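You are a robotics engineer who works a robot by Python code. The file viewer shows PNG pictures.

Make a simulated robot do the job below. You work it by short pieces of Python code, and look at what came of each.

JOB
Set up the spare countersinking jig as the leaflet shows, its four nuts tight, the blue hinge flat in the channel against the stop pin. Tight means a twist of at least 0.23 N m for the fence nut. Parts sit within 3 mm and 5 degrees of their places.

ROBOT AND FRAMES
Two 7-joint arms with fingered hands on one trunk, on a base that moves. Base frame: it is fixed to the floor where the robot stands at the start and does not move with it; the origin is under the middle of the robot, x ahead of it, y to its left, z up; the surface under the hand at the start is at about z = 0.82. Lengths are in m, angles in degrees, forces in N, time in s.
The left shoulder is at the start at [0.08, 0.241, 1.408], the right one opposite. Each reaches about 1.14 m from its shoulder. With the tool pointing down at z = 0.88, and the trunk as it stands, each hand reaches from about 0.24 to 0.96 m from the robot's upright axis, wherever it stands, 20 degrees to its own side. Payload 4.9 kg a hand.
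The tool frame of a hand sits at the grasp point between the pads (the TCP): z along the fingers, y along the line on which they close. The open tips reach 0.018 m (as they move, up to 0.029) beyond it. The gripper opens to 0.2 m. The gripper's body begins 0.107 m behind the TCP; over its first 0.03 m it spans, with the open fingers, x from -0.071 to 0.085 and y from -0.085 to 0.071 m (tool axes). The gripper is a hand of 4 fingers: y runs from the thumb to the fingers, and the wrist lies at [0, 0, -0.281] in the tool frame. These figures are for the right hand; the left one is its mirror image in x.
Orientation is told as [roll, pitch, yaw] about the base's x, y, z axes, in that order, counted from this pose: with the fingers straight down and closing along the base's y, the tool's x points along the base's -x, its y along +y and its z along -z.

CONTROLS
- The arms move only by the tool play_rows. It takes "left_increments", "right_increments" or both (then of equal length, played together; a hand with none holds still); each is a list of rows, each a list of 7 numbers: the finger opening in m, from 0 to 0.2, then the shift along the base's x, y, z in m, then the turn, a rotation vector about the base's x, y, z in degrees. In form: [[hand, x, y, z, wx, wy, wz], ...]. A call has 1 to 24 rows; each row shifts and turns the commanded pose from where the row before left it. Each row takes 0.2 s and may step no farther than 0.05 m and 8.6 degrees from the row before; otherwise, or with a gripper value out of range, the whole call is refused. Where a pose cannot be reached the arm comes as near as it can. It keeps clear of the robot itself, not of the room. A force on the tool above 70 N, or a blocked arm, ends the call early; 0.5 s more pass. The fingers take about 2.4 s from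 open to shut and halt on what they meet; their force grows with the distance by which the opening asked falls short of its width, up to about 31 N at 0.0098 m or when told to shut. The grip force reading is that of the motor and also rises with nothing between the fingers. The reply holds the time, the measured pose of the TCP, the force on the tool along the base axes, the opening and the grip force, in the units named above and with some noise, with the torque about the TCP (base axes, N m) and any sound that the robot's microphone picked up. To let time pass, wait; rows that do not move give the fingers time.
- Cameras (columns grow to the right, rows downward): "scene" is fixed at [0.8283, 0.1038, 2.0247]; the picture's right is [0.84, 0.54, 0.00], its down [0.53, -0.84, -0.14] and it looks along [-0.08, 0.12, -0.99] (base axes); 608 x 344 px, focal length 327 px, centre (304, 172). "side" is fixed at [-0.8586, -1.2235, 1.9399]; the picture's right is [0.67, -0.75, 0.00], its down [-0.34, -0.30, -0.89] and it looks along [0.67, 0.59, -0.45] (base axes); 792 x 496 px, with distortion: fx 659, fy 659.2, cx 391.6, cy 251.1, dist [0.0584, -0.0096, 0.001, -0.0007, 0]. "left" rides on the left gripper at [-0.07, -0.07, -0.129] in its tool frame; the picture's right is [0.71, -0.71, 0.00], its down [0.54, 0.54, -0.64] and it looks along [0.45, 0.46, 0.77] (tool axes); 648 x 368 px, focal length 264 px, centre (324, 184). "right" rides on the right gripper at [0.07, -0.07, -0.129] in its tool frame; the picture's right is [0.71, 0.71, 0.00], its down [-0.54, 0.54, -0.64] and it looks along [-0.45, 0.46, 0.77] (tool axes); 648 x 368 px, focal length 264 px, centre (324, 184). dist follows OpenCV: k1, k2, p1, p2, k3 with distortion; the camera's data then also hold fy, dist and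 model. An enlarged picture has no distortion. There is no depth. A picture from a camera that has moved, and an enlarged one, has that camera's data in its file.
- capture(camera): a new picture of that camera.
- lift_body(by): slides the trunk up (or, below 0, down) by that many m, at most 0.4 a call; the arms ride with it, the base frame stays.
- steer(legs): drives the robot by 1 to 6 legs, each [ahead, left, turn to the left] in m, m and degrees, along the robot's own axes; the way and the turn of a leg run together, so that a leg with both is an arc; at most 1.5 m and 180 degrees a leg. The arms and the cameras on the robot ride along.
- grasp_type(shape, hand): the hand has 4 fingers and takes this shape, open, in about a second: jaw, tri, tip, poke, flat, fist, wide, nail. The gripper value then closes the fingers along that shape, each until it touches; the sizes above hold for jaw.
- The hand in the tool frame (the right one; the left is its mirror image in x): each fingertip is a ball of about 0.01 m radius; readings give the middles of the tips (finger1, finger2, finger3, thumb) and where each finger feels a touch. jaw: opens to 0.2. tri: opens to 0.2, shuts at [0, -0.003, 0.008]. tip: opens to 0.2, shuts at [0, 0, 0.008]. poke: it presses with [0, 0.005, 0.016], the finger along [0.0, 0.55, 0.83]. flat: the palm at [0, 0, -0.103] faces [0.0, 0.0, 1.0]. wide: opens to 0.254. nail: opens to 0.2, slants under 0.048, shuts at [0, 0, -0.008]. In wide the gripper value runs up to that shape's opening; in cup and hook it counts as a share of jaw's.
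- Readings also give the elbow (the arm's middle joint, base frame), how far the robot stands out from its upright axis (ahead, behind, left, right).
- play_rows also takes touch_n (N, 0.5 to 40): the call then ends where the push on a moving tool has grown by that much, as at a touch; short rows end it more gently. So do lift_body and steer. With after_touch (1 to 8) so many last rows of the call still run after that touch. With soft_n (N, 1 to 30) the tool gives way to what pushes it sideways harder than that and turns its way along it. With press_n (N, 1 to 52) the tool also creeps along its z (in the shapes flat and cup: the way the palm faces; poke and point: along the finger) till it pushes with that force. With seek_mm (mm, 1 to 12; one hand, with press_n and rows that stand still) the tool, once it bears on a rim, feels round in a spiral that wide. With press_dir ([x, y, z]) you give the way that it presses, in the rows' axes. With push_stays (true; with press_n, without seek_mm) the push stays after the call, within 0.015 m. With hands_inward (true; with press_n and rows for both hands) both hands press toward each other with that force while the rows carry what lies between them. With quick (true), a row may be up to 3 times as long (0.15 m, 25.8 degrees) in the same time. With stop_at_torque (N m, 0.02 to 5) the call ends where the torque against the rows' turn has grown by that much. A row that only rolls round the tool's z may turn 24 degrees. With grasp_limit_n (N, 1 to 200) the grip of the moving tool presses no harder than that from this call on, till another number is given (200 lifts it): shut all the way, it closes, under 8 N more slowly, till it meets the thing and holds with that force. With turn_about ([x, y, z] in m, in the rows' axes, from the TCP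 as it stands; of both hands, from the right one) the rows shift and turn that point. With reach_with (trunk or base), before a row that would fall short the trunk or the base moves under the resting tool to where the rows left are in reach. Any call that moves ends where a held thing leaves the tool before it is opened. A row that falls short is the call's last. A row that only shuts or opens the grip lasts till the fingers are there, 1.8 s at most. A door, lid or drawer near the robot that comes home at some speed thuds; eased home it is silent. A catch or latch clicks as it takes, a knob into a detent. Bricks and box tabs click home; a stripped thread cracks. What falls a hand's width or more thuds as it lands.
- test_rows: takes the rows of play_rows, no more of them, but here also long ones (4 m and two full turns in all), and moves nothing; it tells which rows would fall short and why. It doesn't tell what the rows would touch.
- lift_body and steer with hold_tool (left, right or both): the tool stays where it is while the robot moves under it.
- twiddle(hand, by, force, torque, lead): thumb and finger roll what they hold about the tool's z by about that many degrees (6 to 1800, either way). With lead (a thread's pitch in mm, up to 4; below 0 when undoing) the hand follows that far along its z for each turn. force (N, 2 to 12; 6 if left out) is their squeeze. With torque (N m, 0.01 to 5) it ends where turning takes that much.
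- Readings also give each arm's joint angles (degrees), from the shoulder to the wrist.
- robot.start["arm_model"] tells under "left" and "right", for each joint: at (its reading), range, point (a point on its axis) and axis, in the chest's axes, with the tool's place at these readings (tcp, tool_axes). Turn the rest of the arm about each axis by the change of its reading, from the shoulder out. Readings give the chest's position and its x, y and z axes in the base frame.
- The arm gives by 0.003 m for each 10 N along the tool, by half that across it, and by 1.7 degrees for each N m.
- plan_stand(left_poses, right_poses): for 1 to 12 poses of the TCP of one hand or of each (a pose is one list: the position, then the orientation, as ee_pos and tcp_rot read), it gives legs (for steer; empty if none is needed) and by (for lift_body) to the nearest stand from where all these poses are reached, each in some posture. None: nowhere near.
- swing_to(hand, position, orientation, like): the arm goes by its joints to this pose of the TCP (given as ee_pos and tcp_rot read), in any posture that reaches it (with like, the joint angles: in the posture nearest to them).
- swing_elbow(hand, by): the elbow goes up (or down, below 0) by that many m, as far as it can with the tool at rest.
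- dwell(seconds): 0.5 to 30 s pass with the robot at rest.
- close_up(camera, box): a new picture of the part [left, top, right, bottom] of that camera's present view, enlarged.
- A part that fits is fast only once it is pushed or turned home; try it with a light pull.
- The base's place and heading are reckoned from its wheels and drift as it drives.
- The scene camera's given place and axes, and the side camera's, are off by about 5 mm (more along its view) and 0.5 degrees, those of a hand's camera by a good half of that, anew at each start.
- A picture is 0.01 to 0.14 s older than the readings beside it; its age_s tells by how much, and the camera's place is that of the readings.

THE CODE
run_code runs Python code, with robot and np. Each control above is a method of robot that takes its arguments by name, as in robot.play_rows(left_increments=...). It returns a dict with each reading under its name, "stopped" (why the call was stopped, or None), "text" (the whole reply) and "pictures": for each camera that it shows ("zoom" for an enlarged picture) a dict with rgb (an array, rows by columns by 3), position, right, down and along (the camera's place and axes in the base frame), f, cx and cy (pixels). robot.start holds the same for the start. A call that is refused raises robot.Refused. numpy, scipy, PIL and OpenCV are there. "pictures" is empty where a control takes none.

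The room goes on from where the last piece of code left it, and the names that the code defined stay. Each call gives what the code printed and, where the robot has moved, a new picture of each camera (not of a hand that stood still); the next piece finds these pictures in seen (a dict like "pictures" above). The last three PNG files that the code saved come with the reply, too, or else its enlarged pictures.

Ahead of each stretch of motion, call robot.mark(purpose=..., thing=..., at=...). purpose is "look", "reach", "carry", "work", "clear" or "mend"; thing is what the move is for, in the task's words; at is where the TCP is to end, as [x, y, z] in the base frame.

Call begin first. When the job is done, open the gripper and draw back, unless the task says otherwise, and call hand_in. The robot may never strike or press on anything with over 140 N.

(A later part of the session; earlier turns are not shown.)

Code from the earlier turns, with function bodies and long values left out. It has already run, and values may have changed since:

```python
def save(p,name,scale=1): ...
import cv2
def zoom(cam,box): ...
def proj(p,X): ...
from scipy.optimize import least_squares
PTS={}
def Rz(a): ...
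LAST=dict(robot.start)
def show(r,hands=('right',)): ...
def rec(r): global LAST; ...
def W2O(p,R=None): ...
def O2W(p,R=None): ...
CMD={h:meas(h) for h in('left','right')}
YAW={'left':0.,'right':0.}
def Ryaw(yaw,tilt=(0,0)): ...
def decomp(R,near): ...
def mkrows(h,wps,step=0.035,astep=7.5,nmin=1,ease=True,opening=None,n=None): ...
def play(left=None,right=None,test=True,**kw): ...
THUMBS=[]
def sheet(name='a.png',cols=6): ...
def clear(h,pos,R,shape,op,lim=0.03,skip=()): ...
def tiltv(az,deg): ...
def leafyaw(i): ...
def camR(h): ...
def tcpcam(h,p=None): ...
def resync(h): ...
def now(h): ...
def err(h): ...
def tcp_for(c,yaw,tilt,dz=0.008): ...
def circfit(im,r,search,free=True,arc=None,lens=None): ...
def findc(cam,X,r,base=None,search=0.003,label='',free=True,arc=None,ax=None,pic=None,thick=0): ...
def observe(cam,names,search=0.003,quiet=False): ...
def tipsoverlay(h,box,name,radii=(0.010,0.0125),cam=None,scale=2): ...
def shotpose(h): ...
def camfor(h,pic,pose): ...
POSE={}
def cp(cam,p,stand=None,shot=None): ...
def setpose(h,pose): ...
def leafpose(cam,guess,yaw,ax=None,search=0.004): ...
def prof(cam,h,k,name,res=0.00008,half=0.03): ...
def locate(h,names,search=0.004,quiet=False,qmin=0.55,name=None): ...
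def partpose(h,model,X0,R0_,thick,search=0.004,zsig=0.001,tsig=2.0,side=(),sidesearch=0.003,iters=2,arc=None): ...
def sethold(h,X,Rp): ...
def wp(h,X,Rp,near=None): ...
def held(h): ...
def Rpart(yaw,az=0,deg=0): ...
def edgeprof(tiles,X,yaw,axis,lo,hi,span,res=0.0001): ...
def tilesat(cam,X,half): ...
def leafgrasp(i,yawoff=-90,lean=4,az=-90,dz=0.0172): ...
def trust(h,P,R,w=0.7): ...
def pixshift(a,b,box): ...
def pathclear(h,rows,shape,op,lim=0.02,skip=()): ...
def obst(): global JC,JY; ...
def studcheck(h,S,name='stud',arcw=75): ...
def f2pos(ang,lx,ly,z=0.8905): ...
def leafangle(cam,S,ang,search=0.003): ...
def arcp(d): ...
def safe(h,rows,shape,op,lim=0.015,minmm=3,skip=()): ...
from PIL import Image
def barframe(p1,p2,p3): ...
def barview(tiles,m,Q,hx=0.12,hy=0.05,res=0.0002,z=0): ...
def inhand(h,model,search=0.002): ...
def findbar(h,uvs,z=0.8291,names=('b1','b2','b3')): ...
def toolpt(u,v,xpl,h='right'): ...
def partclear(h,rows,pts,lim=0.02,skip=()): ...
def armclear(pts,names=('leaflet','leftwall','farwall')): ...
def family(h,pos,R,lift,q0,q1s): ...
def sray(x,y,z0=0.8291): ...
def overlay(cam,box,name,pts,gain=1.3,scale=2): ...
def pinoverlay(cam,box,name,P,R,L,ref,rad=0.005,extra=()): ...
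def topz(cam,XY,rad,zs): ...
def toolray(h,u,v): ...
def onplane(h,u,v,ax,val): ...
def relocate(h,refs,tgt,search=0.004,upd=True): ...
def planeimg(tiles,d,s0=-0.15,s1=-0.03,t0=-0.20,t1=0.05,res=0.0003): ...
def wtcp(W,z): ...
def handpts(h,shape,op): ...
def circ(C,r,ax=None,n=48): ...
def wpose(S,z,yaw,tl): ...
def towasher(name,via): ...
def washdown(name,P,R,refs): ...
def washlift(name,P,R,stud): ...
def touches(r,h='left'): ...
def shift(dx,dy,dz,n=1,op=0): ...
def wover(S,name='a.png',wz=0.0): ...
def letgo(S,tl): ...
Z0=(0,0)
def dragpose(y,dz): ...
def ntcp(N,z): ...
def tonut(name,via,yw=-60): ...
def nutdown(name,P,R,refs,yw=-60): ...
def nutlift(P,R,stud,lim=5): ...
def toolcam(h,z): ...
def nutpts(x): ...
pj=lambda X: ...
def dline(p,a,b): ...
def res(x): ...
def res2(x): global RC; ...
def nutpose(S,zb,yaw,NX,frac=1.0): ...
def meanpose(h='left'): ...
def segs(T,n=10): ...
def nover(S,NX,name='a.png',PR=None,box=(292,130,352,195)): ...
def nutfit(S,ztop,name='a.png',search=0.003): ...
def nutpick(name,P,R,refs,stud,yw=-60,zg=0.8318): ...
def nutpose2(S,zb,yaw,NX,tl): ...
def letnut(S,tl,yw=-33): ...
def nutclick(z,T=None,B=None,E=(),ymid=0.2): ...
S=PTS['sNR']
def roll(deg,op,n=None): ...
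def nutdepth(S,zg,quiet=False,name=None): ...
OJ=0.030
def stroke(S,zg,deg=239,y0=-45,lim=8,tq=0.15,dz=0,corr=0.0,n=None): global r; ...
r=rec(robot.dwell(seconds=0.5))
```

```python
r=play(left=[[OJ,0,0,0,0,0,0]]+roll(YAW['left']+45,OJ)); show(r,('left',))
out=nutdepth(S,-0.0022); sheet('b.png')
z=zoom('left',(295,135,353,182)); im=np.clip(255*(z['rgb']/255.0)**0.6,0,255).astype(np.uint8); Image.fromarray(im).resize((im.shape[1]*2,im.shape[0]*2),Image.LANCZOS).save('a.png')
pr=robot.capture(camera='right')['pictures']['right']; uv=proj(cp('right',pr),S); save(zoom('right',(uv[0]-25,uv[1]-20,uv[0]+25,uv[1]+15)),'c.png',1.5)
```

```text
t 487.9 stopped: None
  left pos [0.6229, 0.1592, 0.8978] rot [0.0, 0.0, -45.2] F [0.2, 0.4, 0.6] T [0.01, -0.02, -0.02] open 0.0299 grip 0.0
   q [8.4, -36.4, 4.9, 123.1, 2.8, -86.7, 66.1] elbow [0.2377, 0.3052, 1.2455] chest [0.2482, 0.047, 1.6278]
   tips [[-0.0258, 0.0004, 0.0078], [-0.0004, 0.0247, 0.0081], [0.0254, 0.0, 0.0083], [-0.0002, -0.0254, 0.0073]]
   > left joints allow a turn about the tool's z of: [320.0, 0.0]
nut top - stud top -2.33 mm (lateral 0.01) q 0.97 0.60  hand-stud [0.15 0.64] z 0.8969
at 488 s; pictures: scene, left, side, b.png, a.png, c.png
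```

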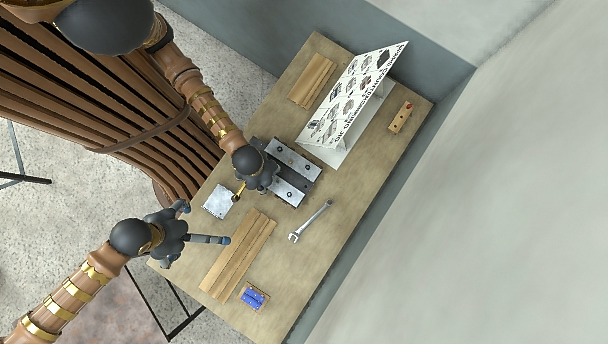

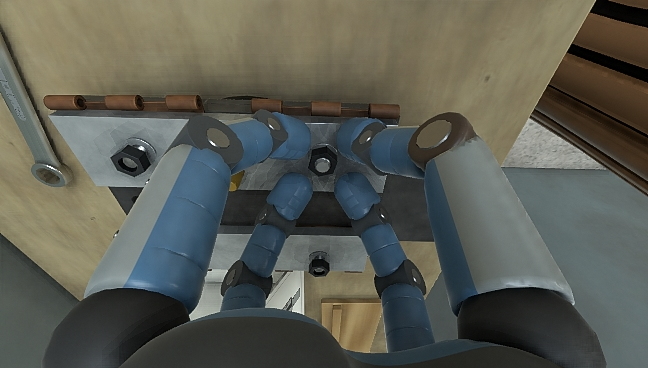

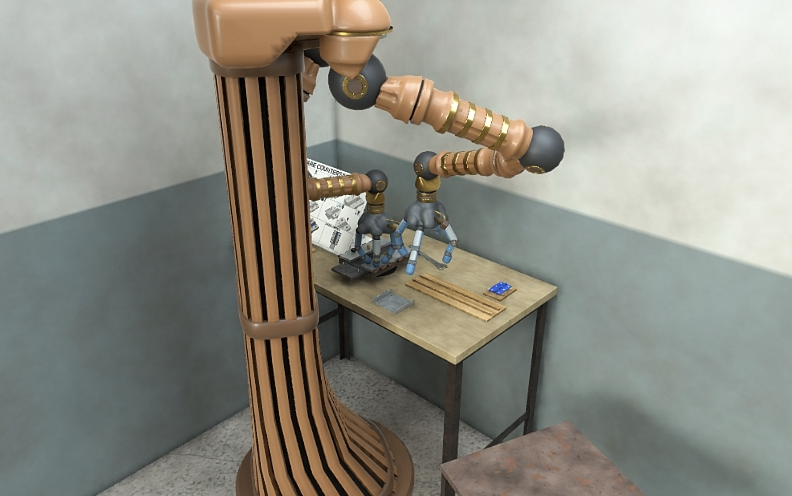

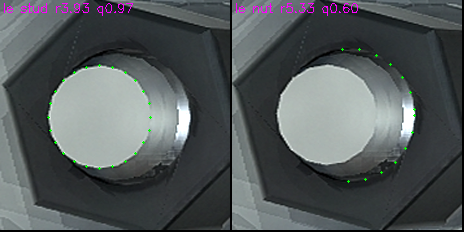

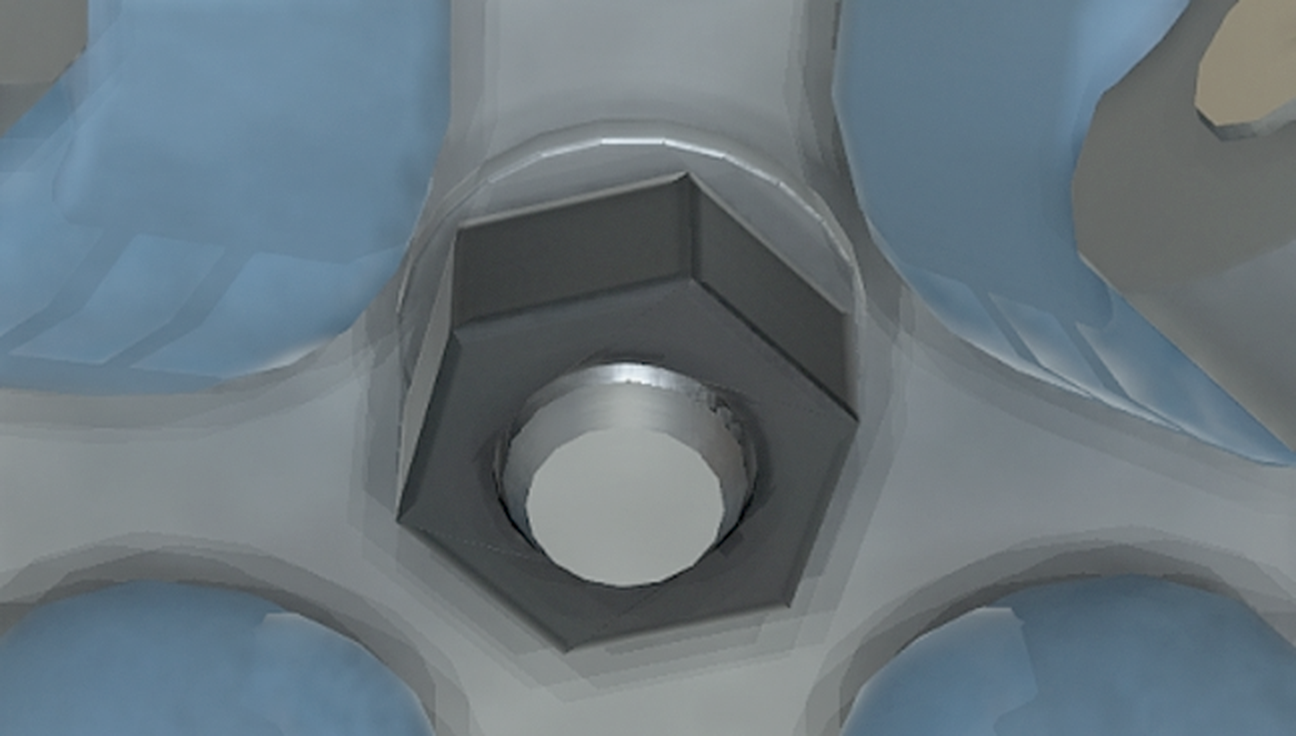

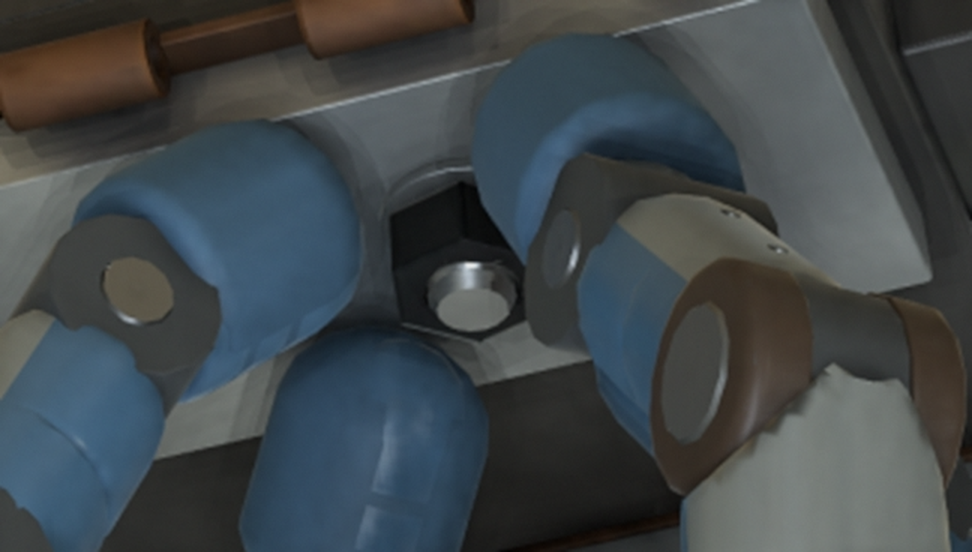

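```python
dz,Pt,R=out; POSE['left']=(LAST['t'],(Pt,R)); pc=cp('left',z)
pj=lambda X: proj(pc,X)*2+0.5
def hexw(x):
    a=np.radians(x[0]+np.arange(6)*60); T=np.c_[S[0]+x[3]/1000*np.cos(a),S[1]+x[3]/1000*np.sin(a),np.full(6,S[2]+x[1]/1000)]
    return T,T-[0,0,x[2]/1000]
Tp=np.array([(693,279),(858,419),(790,606),(567,653),(397,520),(455,332)],float); Bp={0:(688,172),5:(459,227)}
def rs(x):
    T,B=[pj(a) for a in hexw(x)]; k0=np.argmin(np.linalg.norm(T-Tp[0],axis=1)); 
    idx=[np.argmin(np.linalg.norm(T-p,axis=1)) for p in Tp]
    return np.r_[(T[idx]-Tp).ravel(),np.ravel([B[idx[k]]-p for k,p in Bp.items()])]
best=min((least_squares(rs,[a,-2.3,8.4,9.7]) for a in(0,20,40)),key=lambda s:s.cost); print('nut az,top,thick,rc',np.round(best.x,2),np.round(best.fun,1))
Wp=np.array([(402,300),(425,235),(490,178),(560,150),(625,142),(700,152),(770,186),(830,235),(857,285)],float)
def rw(x):
    C=pj(circ(np.array([S[0]+x[0]/1000,S[1]+x[1]/1000,S[2]+x[2]/1000]),0.00995,n=600)); return np.r_[[np.min(np.linalg.norm(C-p,axis=1)) for p in Wp],x[0]/0.3,x[1]/0.15]
s=least_squares(rw,[0,0,-11.]); print('washer dx,dy,top',np.round(s.x,2),np.round(s.fun,1))
print(pj(circ(S,0.004,n=5)))
```

```text
nut az,top,thick,rc [15.23 -2.51  7.68  9.67] [-2.6 -1.1  0.9  2.6  0.8 -0.4  0.1 -0.7  1.5  0.9 -1.6 -1.3  0.9  1.5  1.1 -1.5]
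washer dx,dy,top [ -0.05   0.12 -11.81] [ 4.3  2.4  1.4  0.5  0.2  0.9  3.8  1.4  1.9 -0.2  0.8]
[[526.537  507.8667]
 [625.9515 587.6896]
 [726.0228 508.9517]
 [626.641  426.637 ]
 [526.537  507.8667]]
at 488 s; pictures: none, as the robot has not moved
```

```python
r=play(left=shift(0,0,-3,4,OJ),touch_n=2); show(r,('left',))
r=play(left=[[0,0,0,0,0,0,0]],grasp_limit_n=6,test=False); print('  grip',r['left_finger_force'],r['left_contact_force'],touches(r))
r=play(left=roll(239,0),stop_at_torque=0.12); show(r,('left',))
save(zoom('left',(280,115,370,190)),'b.png',1.2)
```

```text
t 489.1 stopped: stopped in row 3 (left hand): the force on the tool changed by as much as was asked; the commanded pose now lies on the row's line, as far along as the tool got
  left pos [0.6227, 0.1589, 0.8976] rot [0.1, 0.0, -45.4] F [0.0, 0.1, 0.7] T [-0.07, 0.02, 0.0] open 0.0299 grip 0.1
   q [8.4, -36.4, 4.9, 123.0, 2.9, -86.7, 65.8] elbow [0.2377, 0.3052, 1.2455] chest [0.2481, 0.0467, 1.6283]
   tips [[-0.0258, 0.0004, 0.0078], [-0.0004, 0.0247, 0.0081], [0.0254, 0.0, 0.0083], [-0.0002, -0.0254, 0.0073]]
   > left_touch: [-, -, -, [-0.0009, -0.0258, 0.0199]]
   > left joints allow a turn about the tool's z of: [320.0, 0.0]
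   > stopped in row 3 (left hand): the force on the tool changed by as much as was asked; the commanded pose now lies on the row's line, as far along as the tool got
  grip 0.0 [-0.4, -1.3, 4.1] [[-0.0147, -0.0013, 0.0154], None, [0.0132, -0.0004, 0.0146], [0.0002, -0.0091, 0.0103]]
t 492.3 stopped: None
  left pos [0.6239, 0.1551, 0.8978] rot [0.4, 0.1, 75.1] F [1.4, -2.9, 1.4] T [-0.05, 0.0, 0.01] open 0.012 grip 6.7
   q [-89.6, -62.8, 24.8, 123.0, 24.6, -64.6, -94.4] elbow [0.6697, 0.511, 1.3927] chest [0.2504, 0.0462, 1.629]
   tips [[-0.0178, -0.0006, 0.0081], [0.0002, 0.0155, 0.0073], [0.0157, -0.0001, 0.0081], [-0.0003, -0.0167, 0.008]]
   > left_touch: [[-0.0101, 0.0008, 0.0097], [-0.0006, 0.009, 0.0096], [0.0092, -0.0008, 0.0108], [0.0009, -0.0094, 0.0097]]
   > left joints allow a turn about the tool's z of: [80.0, -240.0]
at 492 s; pictures: scene, left, side, b.png
```

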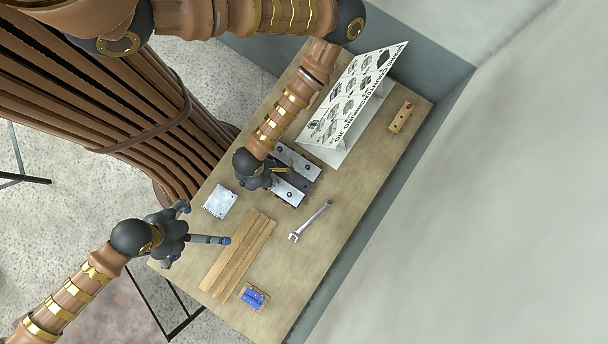

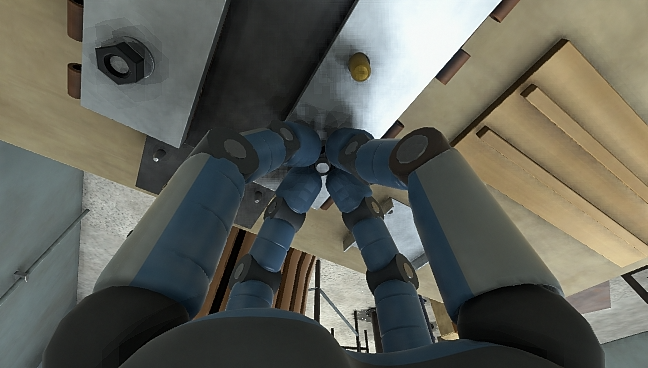

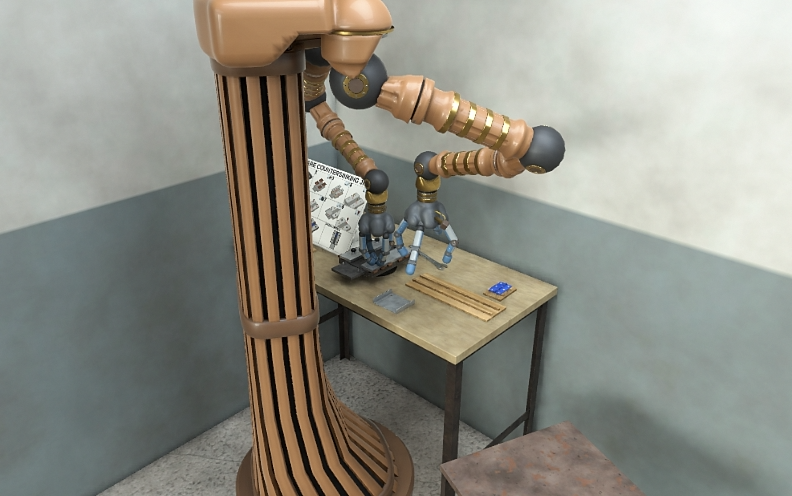

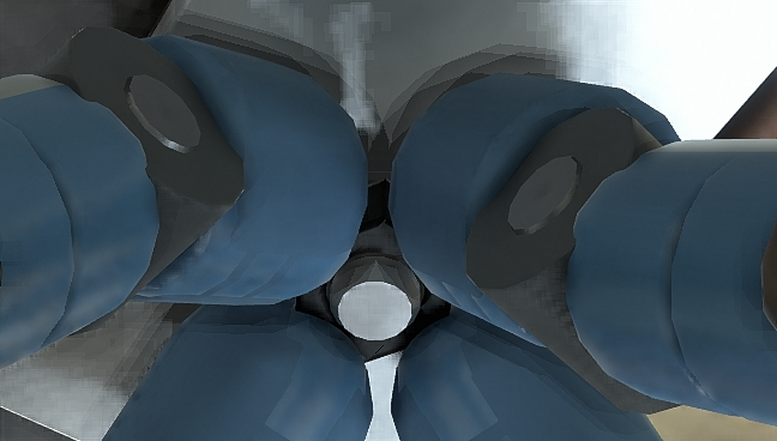

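```python
def hexfit(S,zg,save_as=None):
    "nut's corner azimuth (mod 60) and height from its silhouette and top face, by correlation of edges"
    dz,Pt,R=nutdepth(S,zg); POSE['left']=(LAST['t'],(Pt,R))
    base=robot.capture(camera='left')['pictures']['left']; uv=proj(cp('left',base),S)
    z=zoom('left',(uv[0]-28,uv[1]-28,uv[0]+28,uv[1]+19)); pc=cp('left',z)
    g=cv2.GaussianBlur((z['rgb'].astype(np.float32)/255).mean(2)**0.5,(0,0),1.0); gy,gx=np.gradient(g)
    C=pc['position']
    def score(az,top):
        a=np.radians(az+np.arange(6)*60); T=np.c_[S[0]+0.00967*np.cos(a),S[1]+0.00967*np.sin(a),np.full(6,S[2]+top/1000)]; B=T-[0,0,0.0077]; sc=0
        for k in range(6):
            l=(k+1)%6; m=(T[k]+T[l])/2; vis=(m-S)[:2]@(C-m)[:2]>0
            a_,b_=proj(pc,np.array([B[k],B[l]] if vis else [T[k],T[l]])); d=(b_-a_)/np.linalg.norm(b_-a_); n=np.array([-d[1],d[0]])
            if n@((a_+b_)/2-proj(pc,S-[0,0,0.006]))<0: n=-n
            p=np.linspace(a_,b_,22)[2:-2].astype(np.float32)
            e=cv2.remap(gx,p[None,:,0],p[None,:,1],cv2.INTER_LINEAR)*n[0]+cv2.remap(gy,p[None,:,0],p[None,:,1],cv2.INTER_LINEAR)*n[1]
            sc+=np.clip(e,0,0.05).sum()
        return sc
    G=[(score(a,t),a,t) for a in np.arange(0,60,2.) for t in np.arange(zg*1000-1.5,zg*1000+1.6,0.25)]; _,a0,t0=max(G)
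    G=[(score(a,t),a,t) for a in a0+np.arange(-2,2.1,0.5) for t in t0+np.arange(-0.3,0.31,0.06)]; sc,a0,t0=max(G)
    print('hex corner az %.1f  top %.2f  score %.2f'%(a0%60,t0,sc))
    if save_as:
        im=np.clip(255*(z['rgb']/255.0)**0.6,0,255).astype(np.uint8); im=cv2.resize(im,None,fx=2,fy=2,interpolation=cv2.INTER_CUBIC)
        a=np.radians(a0+np.arange(6)*60); T=np.c_[S[0]+0.00967*np.cos(a),S[1]+0.00967*np.sin(a),np.full(6,S[2]+t0/1000)]
        for pts,col in((segs(T),(0,255,0)),(segs(T-[0,0,0.0077]),(0,255,255)),(circ(np.array([S[0],S[1],0.8796]),0.00995,n=60),(255,0,0))):
            for p in proj(pc,pts)*2+0.5: cv2.circle(im,(int(p[0]),int(p[1])),1,col,-1)
        Image.fromarray(im).save(save_as)
    THUMBS.clear()
    return a0%60,t0,Pt,R
r=play(left=[[OJ,0,0,0,0,0,0]]+shift(0,0,0.5,1,OJ)+roll(YAW['left']+45,OJ))
hexfit(S,-0.003,'a.png')
```

```text
nut top - stud top -2.61 mm (lateral 0.14) q 0.97 0.53  hand-stud [-0.43  0.65] z 0.8981
hex corner az 23.5  top -3.37  score 4.65
at 496 s; pictures: scene, left, side, a.png
```

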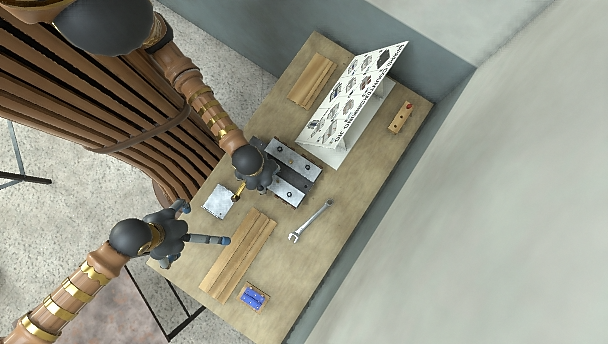

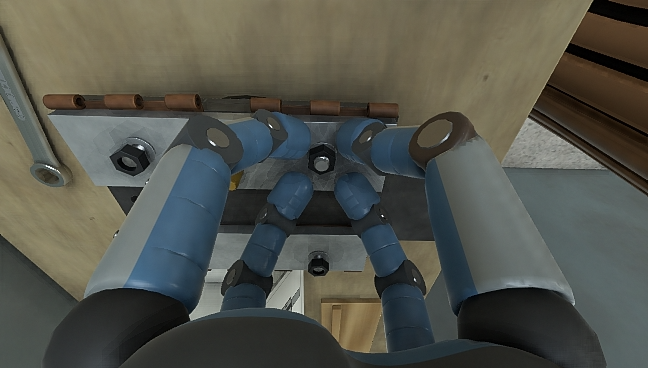

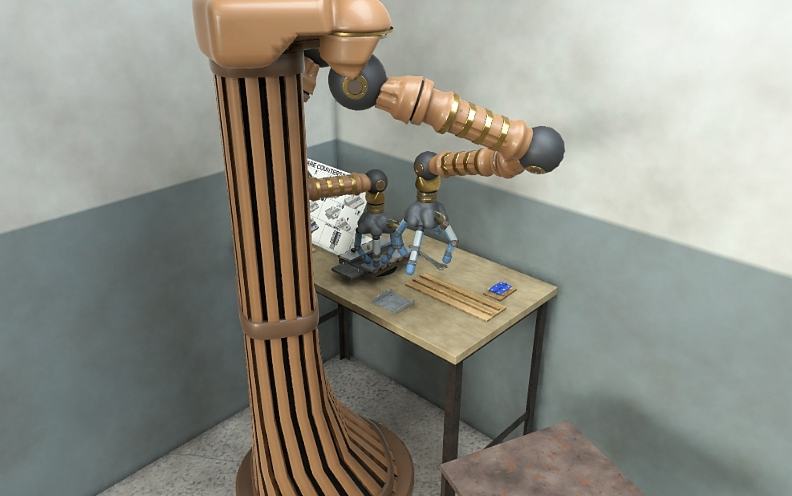

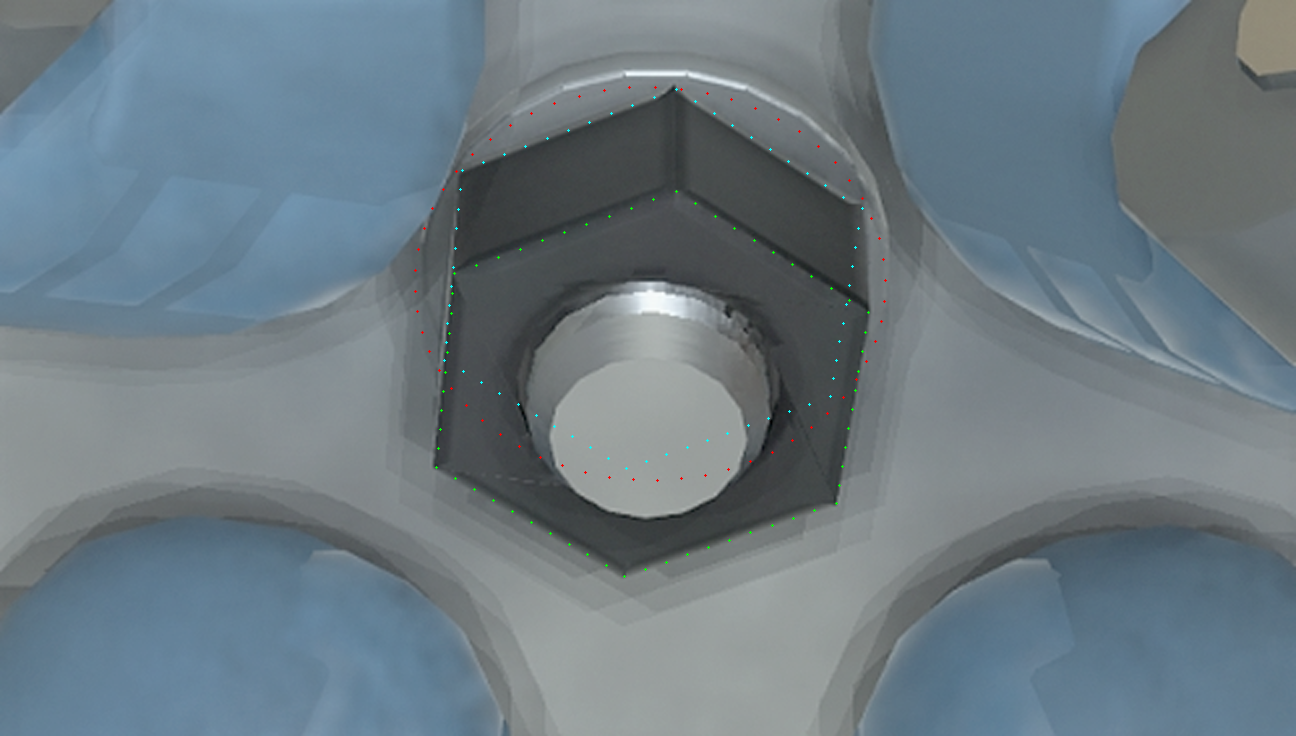

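```python
r=play(left=shift(0.2,-0.3,-0.4,1,OJ)+[[0,0,0,0,0,0,0]],grasp_limit_n=6,test=False); print('  grip',r['left_finger_force'],r['left_contact_force'],touches(r))
r=play(left=roll(110,0,7),stop_at_torque=0.09); show(r,('left',))
r=rec(robot.dwell(seconds=0.5)); print(r['left_ft_torque'],r['left_contact_force'])
a0,t0,Pt,R=hexfit(S,-0.0035,'a.png')
```

```text
grip 6.4 [1.8, 0.4, 2.7] [[-0.0101, 0.0003, 0.01], [-0.0003, 0.01, 0.0102], [0.0091, -0.0007, 0.0094], [0.0016, -0.0086, 0.0099]]
t 499.5 stopped: None
  left pos [0.6234, 0.1574, 0.9001] rot [0.1, 0.0, -155.8] F [0.5, -1.9, 8.3] T [-0.06, -0.03, 0.02] open 0.0133 grip 4.9
   q [-35.3, -43.0, 21.2, 123.4, 14.3, -82.5, -14.4] elbow [0.3615, 0.4707, 1.2753] chest [0.2485, 0.047, 1.6279]
   tips [[-0.0152, 0.0004, 0.0087], [-0.0021, 0.014, 0.0074], [0.0134, -0.0012, 0.0081], [0.0006, -0.0148, 0.0075]]
   > left_touch: [[-0.0088, 0.0008, 0.0119], [-0.0011, 0.008, 0.0121], [0.0083, 0.0008, 0.0128], [-0.0008, -0.0098, 0.0133]]
   > left joints allow a turn about the tool's z of: [210.0, -110.0]
[0.0, -0.02, 0.01] [0.7, -1.4, 10.5]
nut top - stud top 0.89 mm (lateral -1.17) q 0.33 0.42  hand-stud [-1.9   0.59] z 0.9004
hex corner az 39.0  top -1.95  score 0.20
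at 500 s; pictures: scene, left, side, a.png
```

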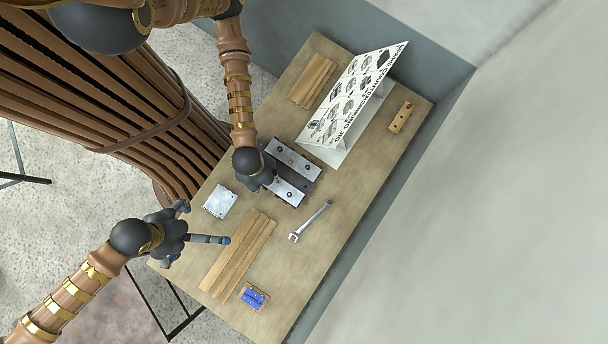

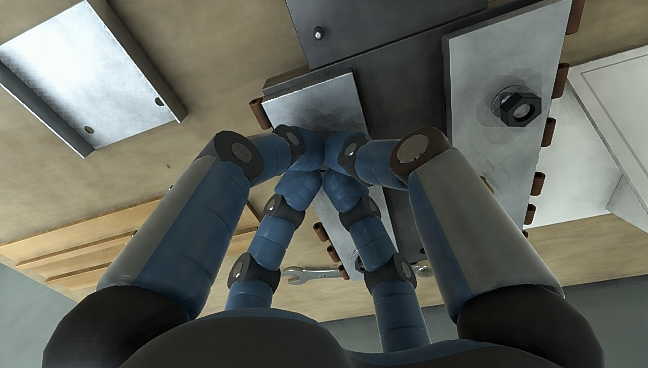

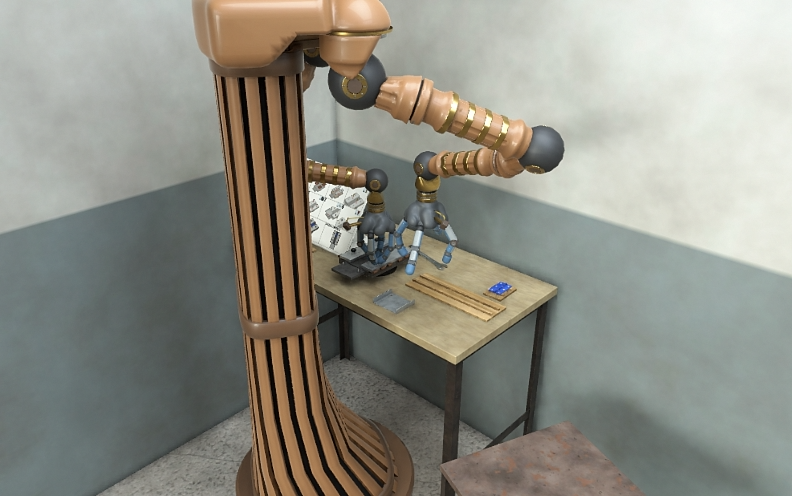

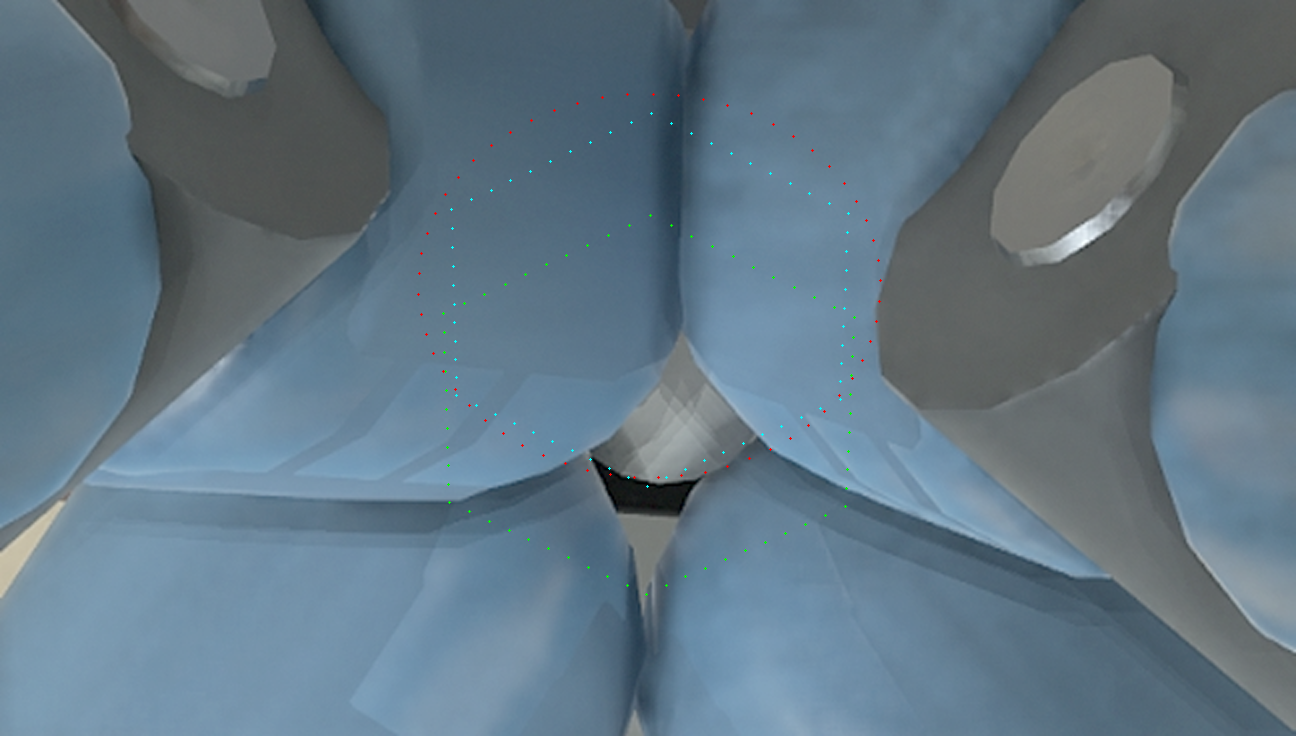

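```python
r=play(left=[[OJ,0,0,0,0,0,0]]); 
a0,t0,Pt,R=hexfit(S,-0.0035,'a.png')
```

```text
nut top - stud top -2.61 mm (lateral 0.21) q 0.99 0.42  hand-stud [-0.77 -0.11] z 0.9025
hex corner az 5.0  top -3.56  score 4.07
at 502 s; pictures: scene, left, side, a.png
```

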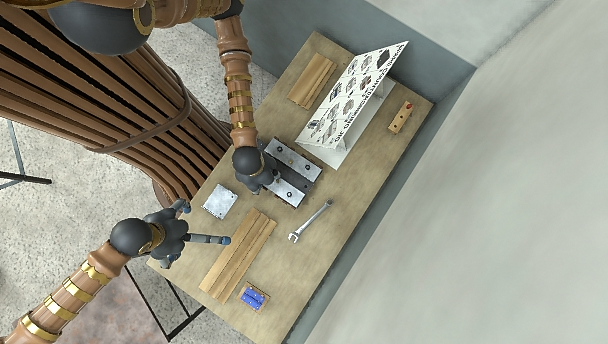

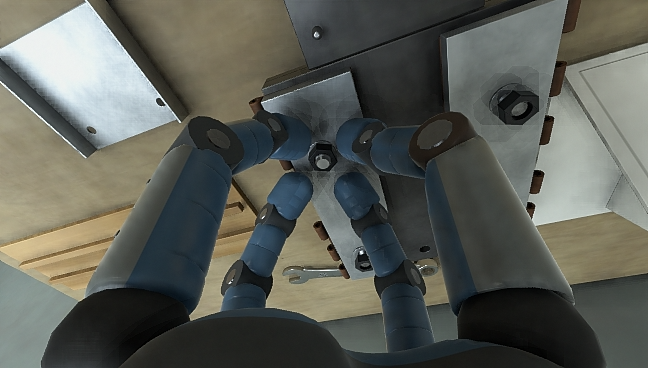

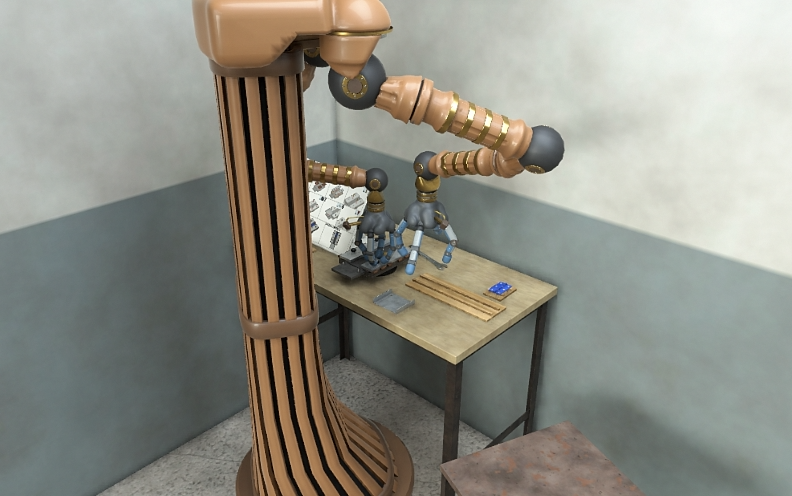

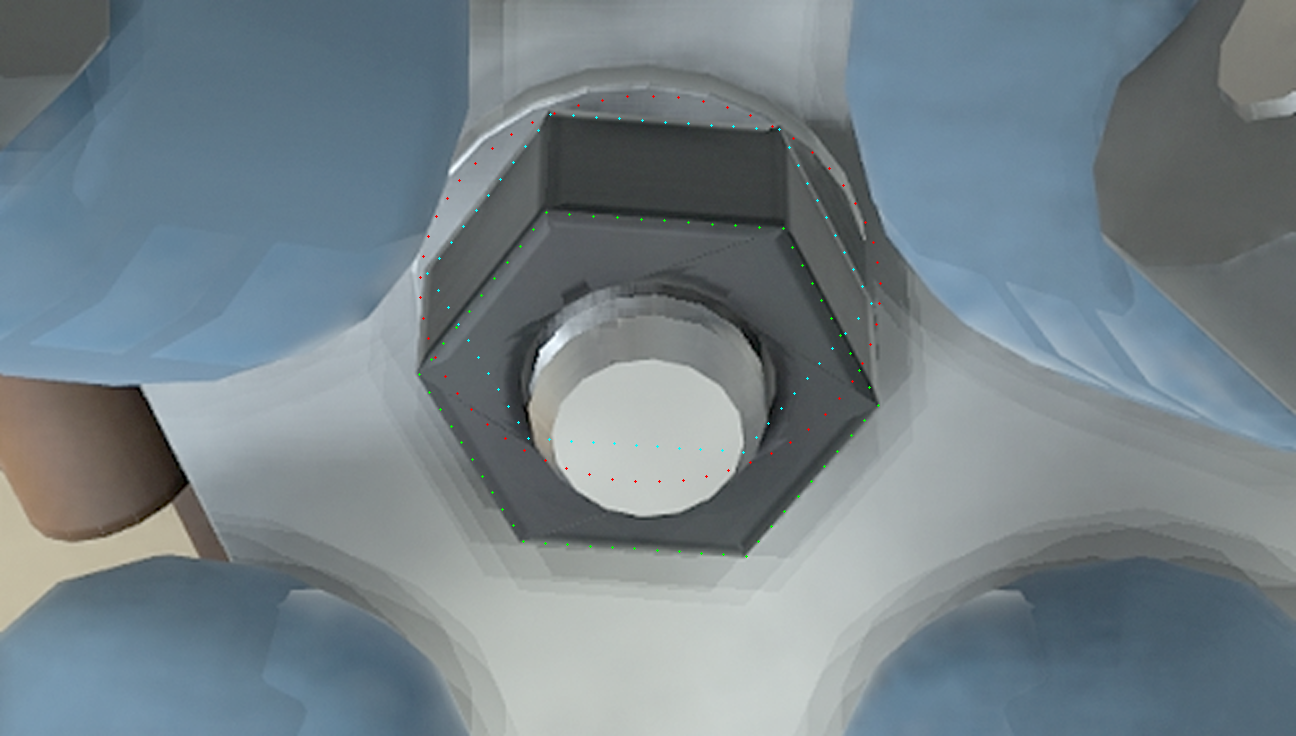

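```python
NUT={'sNR':(a0,t0)}
resync('left'); trust('left',Pt,R,0.7); print(O2W(*CMD['left'])[0],YAW)
def tostud(name,y0=-42,tl=Z0,via=(),zh=0.9045):
    S=PTS[name]; p0=O2W(*CMD['left'])[0]; ya=YAW['left']
    robot.mark(purpose='reach',thing='nut',at=list(W2O([S[0],S[1],0.898])))
    wp_=[((p0[0],p0[1],0.921),ya+0.15*(y0-ya),decomp(O2W(*CMD['left'])[1],ya)[1] if False else Z0,OJ)]+list(via)+[((S[0],S[1],0.924),y0-0.1*(y0-ya),tl,OJ),(tcp_for([S[0],S[1],zh-0.008],y0,tl),y0,tl,OJ)]
    rows=mkrows('left',wp_,step=0.03,astep=8.3,ease='soft'); print(len(rows))
    w=pathclear('left',rows,'jaw',OJ,0.01); print(w); return rows
rows=tostud('sNL')
S=PTS['sNL']
for yw in range(-42,-335,-15):
    c=clear('left',np.array([S[0],S[1],0.898]),Ryaw(yw),'jaw',OJ,0.02,skip=('sNL','barL','leaves','jig'))
    if c: print(yw,c)
```

```text
[0.62   0.1581 0.9025] {'left': np.float64(-155.49251782039934), 'right': np.float64(22.000000000000007)}
17
{('barR', 'tip'): (6.2, 0), ('sNR', 'tip'): (6.7, 0), ('leaves', 'tip'): (9.9, 0), ('sNL', 'tip'): (6.5, 16), ('barL', 'tip'): (6.3, 16)}
-42 [('dL', 'tip', 17.6), ('dL', 'finger', 18.6)]
-57 [('leaflet', 'finger', 19.3)]
-87 [('dL', 'tip', 14.1), ('dL', 'finger', 15.7)]
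-102 [('dL', 'tip', 10.7), ('dL', 'finger', 12.0)]
-117 [('dL', 'tip', 12.7), ('dL', 'finger', 13.7)]
-132 [('dL', 'tip', 17.6), ('dL', 'finger', 18.6)]
-147 [('leaflet', 'finger', 19.3)]
-177 [('dL', 'tip', 14.1), ('dL', 'finger', 15.7)]
-192 [('dL', 'tip', 10.7), ('dL', 'finger', 12.0)]
-207 [('dL', 'tip', 12.7), ('dL', 'finger', 13.7)]
-222 [('dL', 'tip', 17.6), ('dL', 'finger', 18.6)]
-237 [('leaflet', 'finger', 19.3)]
-267 [('dL', 'tip', 14.1), ('dL', 'finger', 15.7)]
-282 [('dL', 'tip', 10.7), ('dL', 'finger', 12.0)]
-297 [('dL', 'tip', 12.7), ('dL', 'finger', 13.7)]
-312 [('dL', 'tip', 17.6), ('dL', 'finger', 18.6)]
-327 [('leaflet', 'finger', 19.3)]
at 502 s; pictures: none, as the robot has not moved
```

```python
r=play(left=rows+[[OJ,0,0,0,0,0,0]]); show(r,('left',))
a0,t0,Pt,R=hexfit(S,0.0025,'a.png')
print(robot.test_rows(left_increments=roll(286.8,OJ))['text'][:200])
```

```text
t 505.6 stopped: None
  left pos [0.6267, 0.2757, 0.8999] rot [0.2, 0.4, -41.9] F [-0.2, -0.7, -0.4] T [0.01, -0.01, 0.0] open 0.0302 grip 0.0
   q [7.8, -39.7, 20.1, 122.6, 12.4, -84.8, 57.2] elbow [0.2211, 0.3299, 1.2565] chest [0.2477, 0.0465, 1.6275]
   tips [[-0.0253, -0.0004, 0.0079], [-0.0008, 0.0245, 0.0076], [0.0255, 0.0002, 0.0084], [-0.0004, -0.0246, 0.0076]]
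   > left joints allow a turn about the tool's z of: [290.0, 0.0]
nut top - stud top 2.41 mm (lateral 0.04) q 1.00 0.69  hand-stud [-0.05  0.52] z 0.8996
hex corner az 7.5  top 2.38  score 4.34
every row is in reach
left fingertips at the last pose, as now bent (base frame): [[0.649, 0.288, 0.891], [0.615, 0.295, 0.892], [0.606, 0.262, 0.892], [0.64, 0.253, 0.891]]
at 506 s; pictures: scene, left, side, a.png
```

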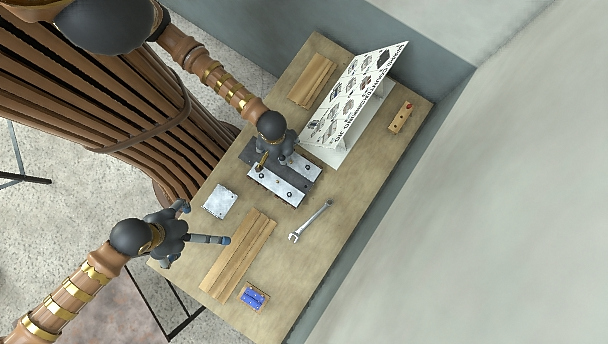

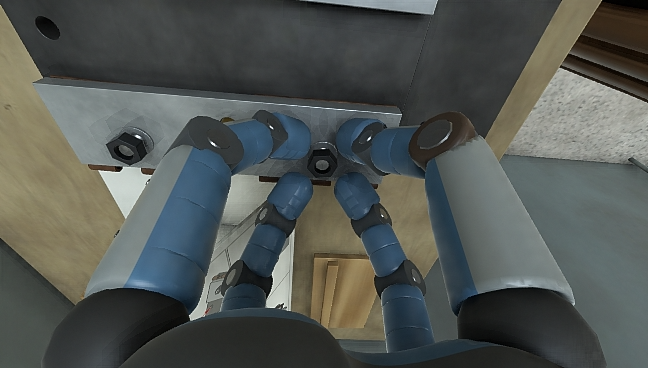

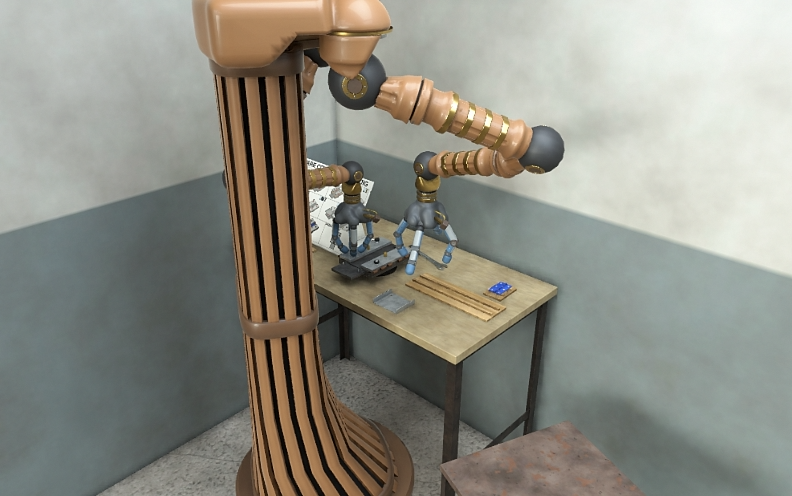

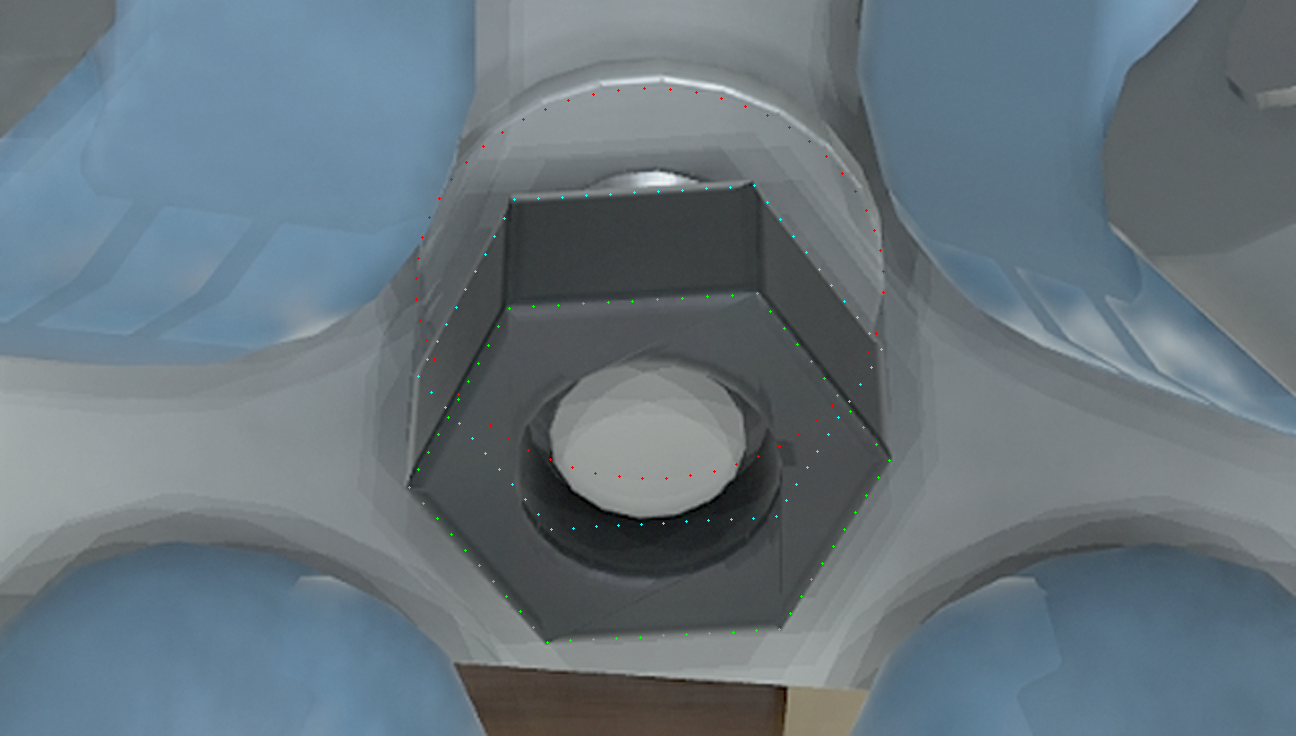

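```python
resync('left'); trust('left',Pt,R,0.7)
def rundown(name,t0,y0=-42,deg=286.8,nmax=3,zt=0.8982,Pt=None,tl=Z0):
    global r
    S=PTS[name]; robot.mark(purpose='work',thing='nut',at=list(W2O([S[0],S[1],zt])))
    for k in range(nmax):
        left=(t0+3.55)/1.5*360; d=min(deg,left+25)
        pre=[]
        if Pt is not None:
            e=(tcp_for([S[0],S[1],zt-0.008],y0,tl)-Pt)*1000; pre=shift(e[0]*0.5,e[1]*0.5,e[2]*(0.9 if abs(e[2])>1.2 else 0.4),1,OJ) if np.abs(e).max()>0.9 else []
        r=play(left=pre+[[0,0,0,0,0,0,0]],grasp_limit_n=6,test=False)
        r=play(left=roll(d,0),stop_at_torque=0.15)
        print('t',r['t'],'turned',round(d),r['stopped'],'F',r['left_contact_force'],'T',r['left_ft_torque'],'z',r['left_ee_pos'][2],'elbow',r['left_elbow'])
        last=d<deg or left-d<20
        if r['stopped'] or np.linalg.norm(r['left_contact_force'][:2])>8: return t0,None
        if last:
            r=play(left=[[OJ,0,0,0,0,0,0]],test=False)
        else: r=play(left=[[OJ,0,0,0,0,0,0]]+roll(YAW['left']-y0,OJ))
        a0,t0,Pt,R=hexfit(S,max(-3.5,t0-d/240)/1000,'a.png'); NUT[name]=(a0,t0)
        if last: break
    return t0,Pt
t0,Pt=rundown('sNL',t0,Pt=Pt,nmax=2)
```

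```text
t 510.3 turned 287 None F [-2.6, -2.1, -0.1] T [-0.04, 0.02, 0.06] z 0.8978 elbow [0.5088, 0.5934, 1.4191]
nut top - stud top 1.28 mm (lateral -0.01) q 0.94 0.89  hand-stud [0.85 1.65] z 0.8973
hex corner az 20.0  top 1.25  score 2.91
t 518.9 turned 287 None F [1.5, -1.8, -0.4] T [-0.02, -0.01, 0.02] z 0.8985 elbow [0.5089, 0.5917, 1.4123]
nut top - stud top 0.02 mm (lateral 0.00) q 1.00 0.88  hand-stud [ 0.58 -1.12] z 0.9006
hex corner az 37.0  top -0.07  score 4.06
at 523 s; pictures: scene, side, a.png
```

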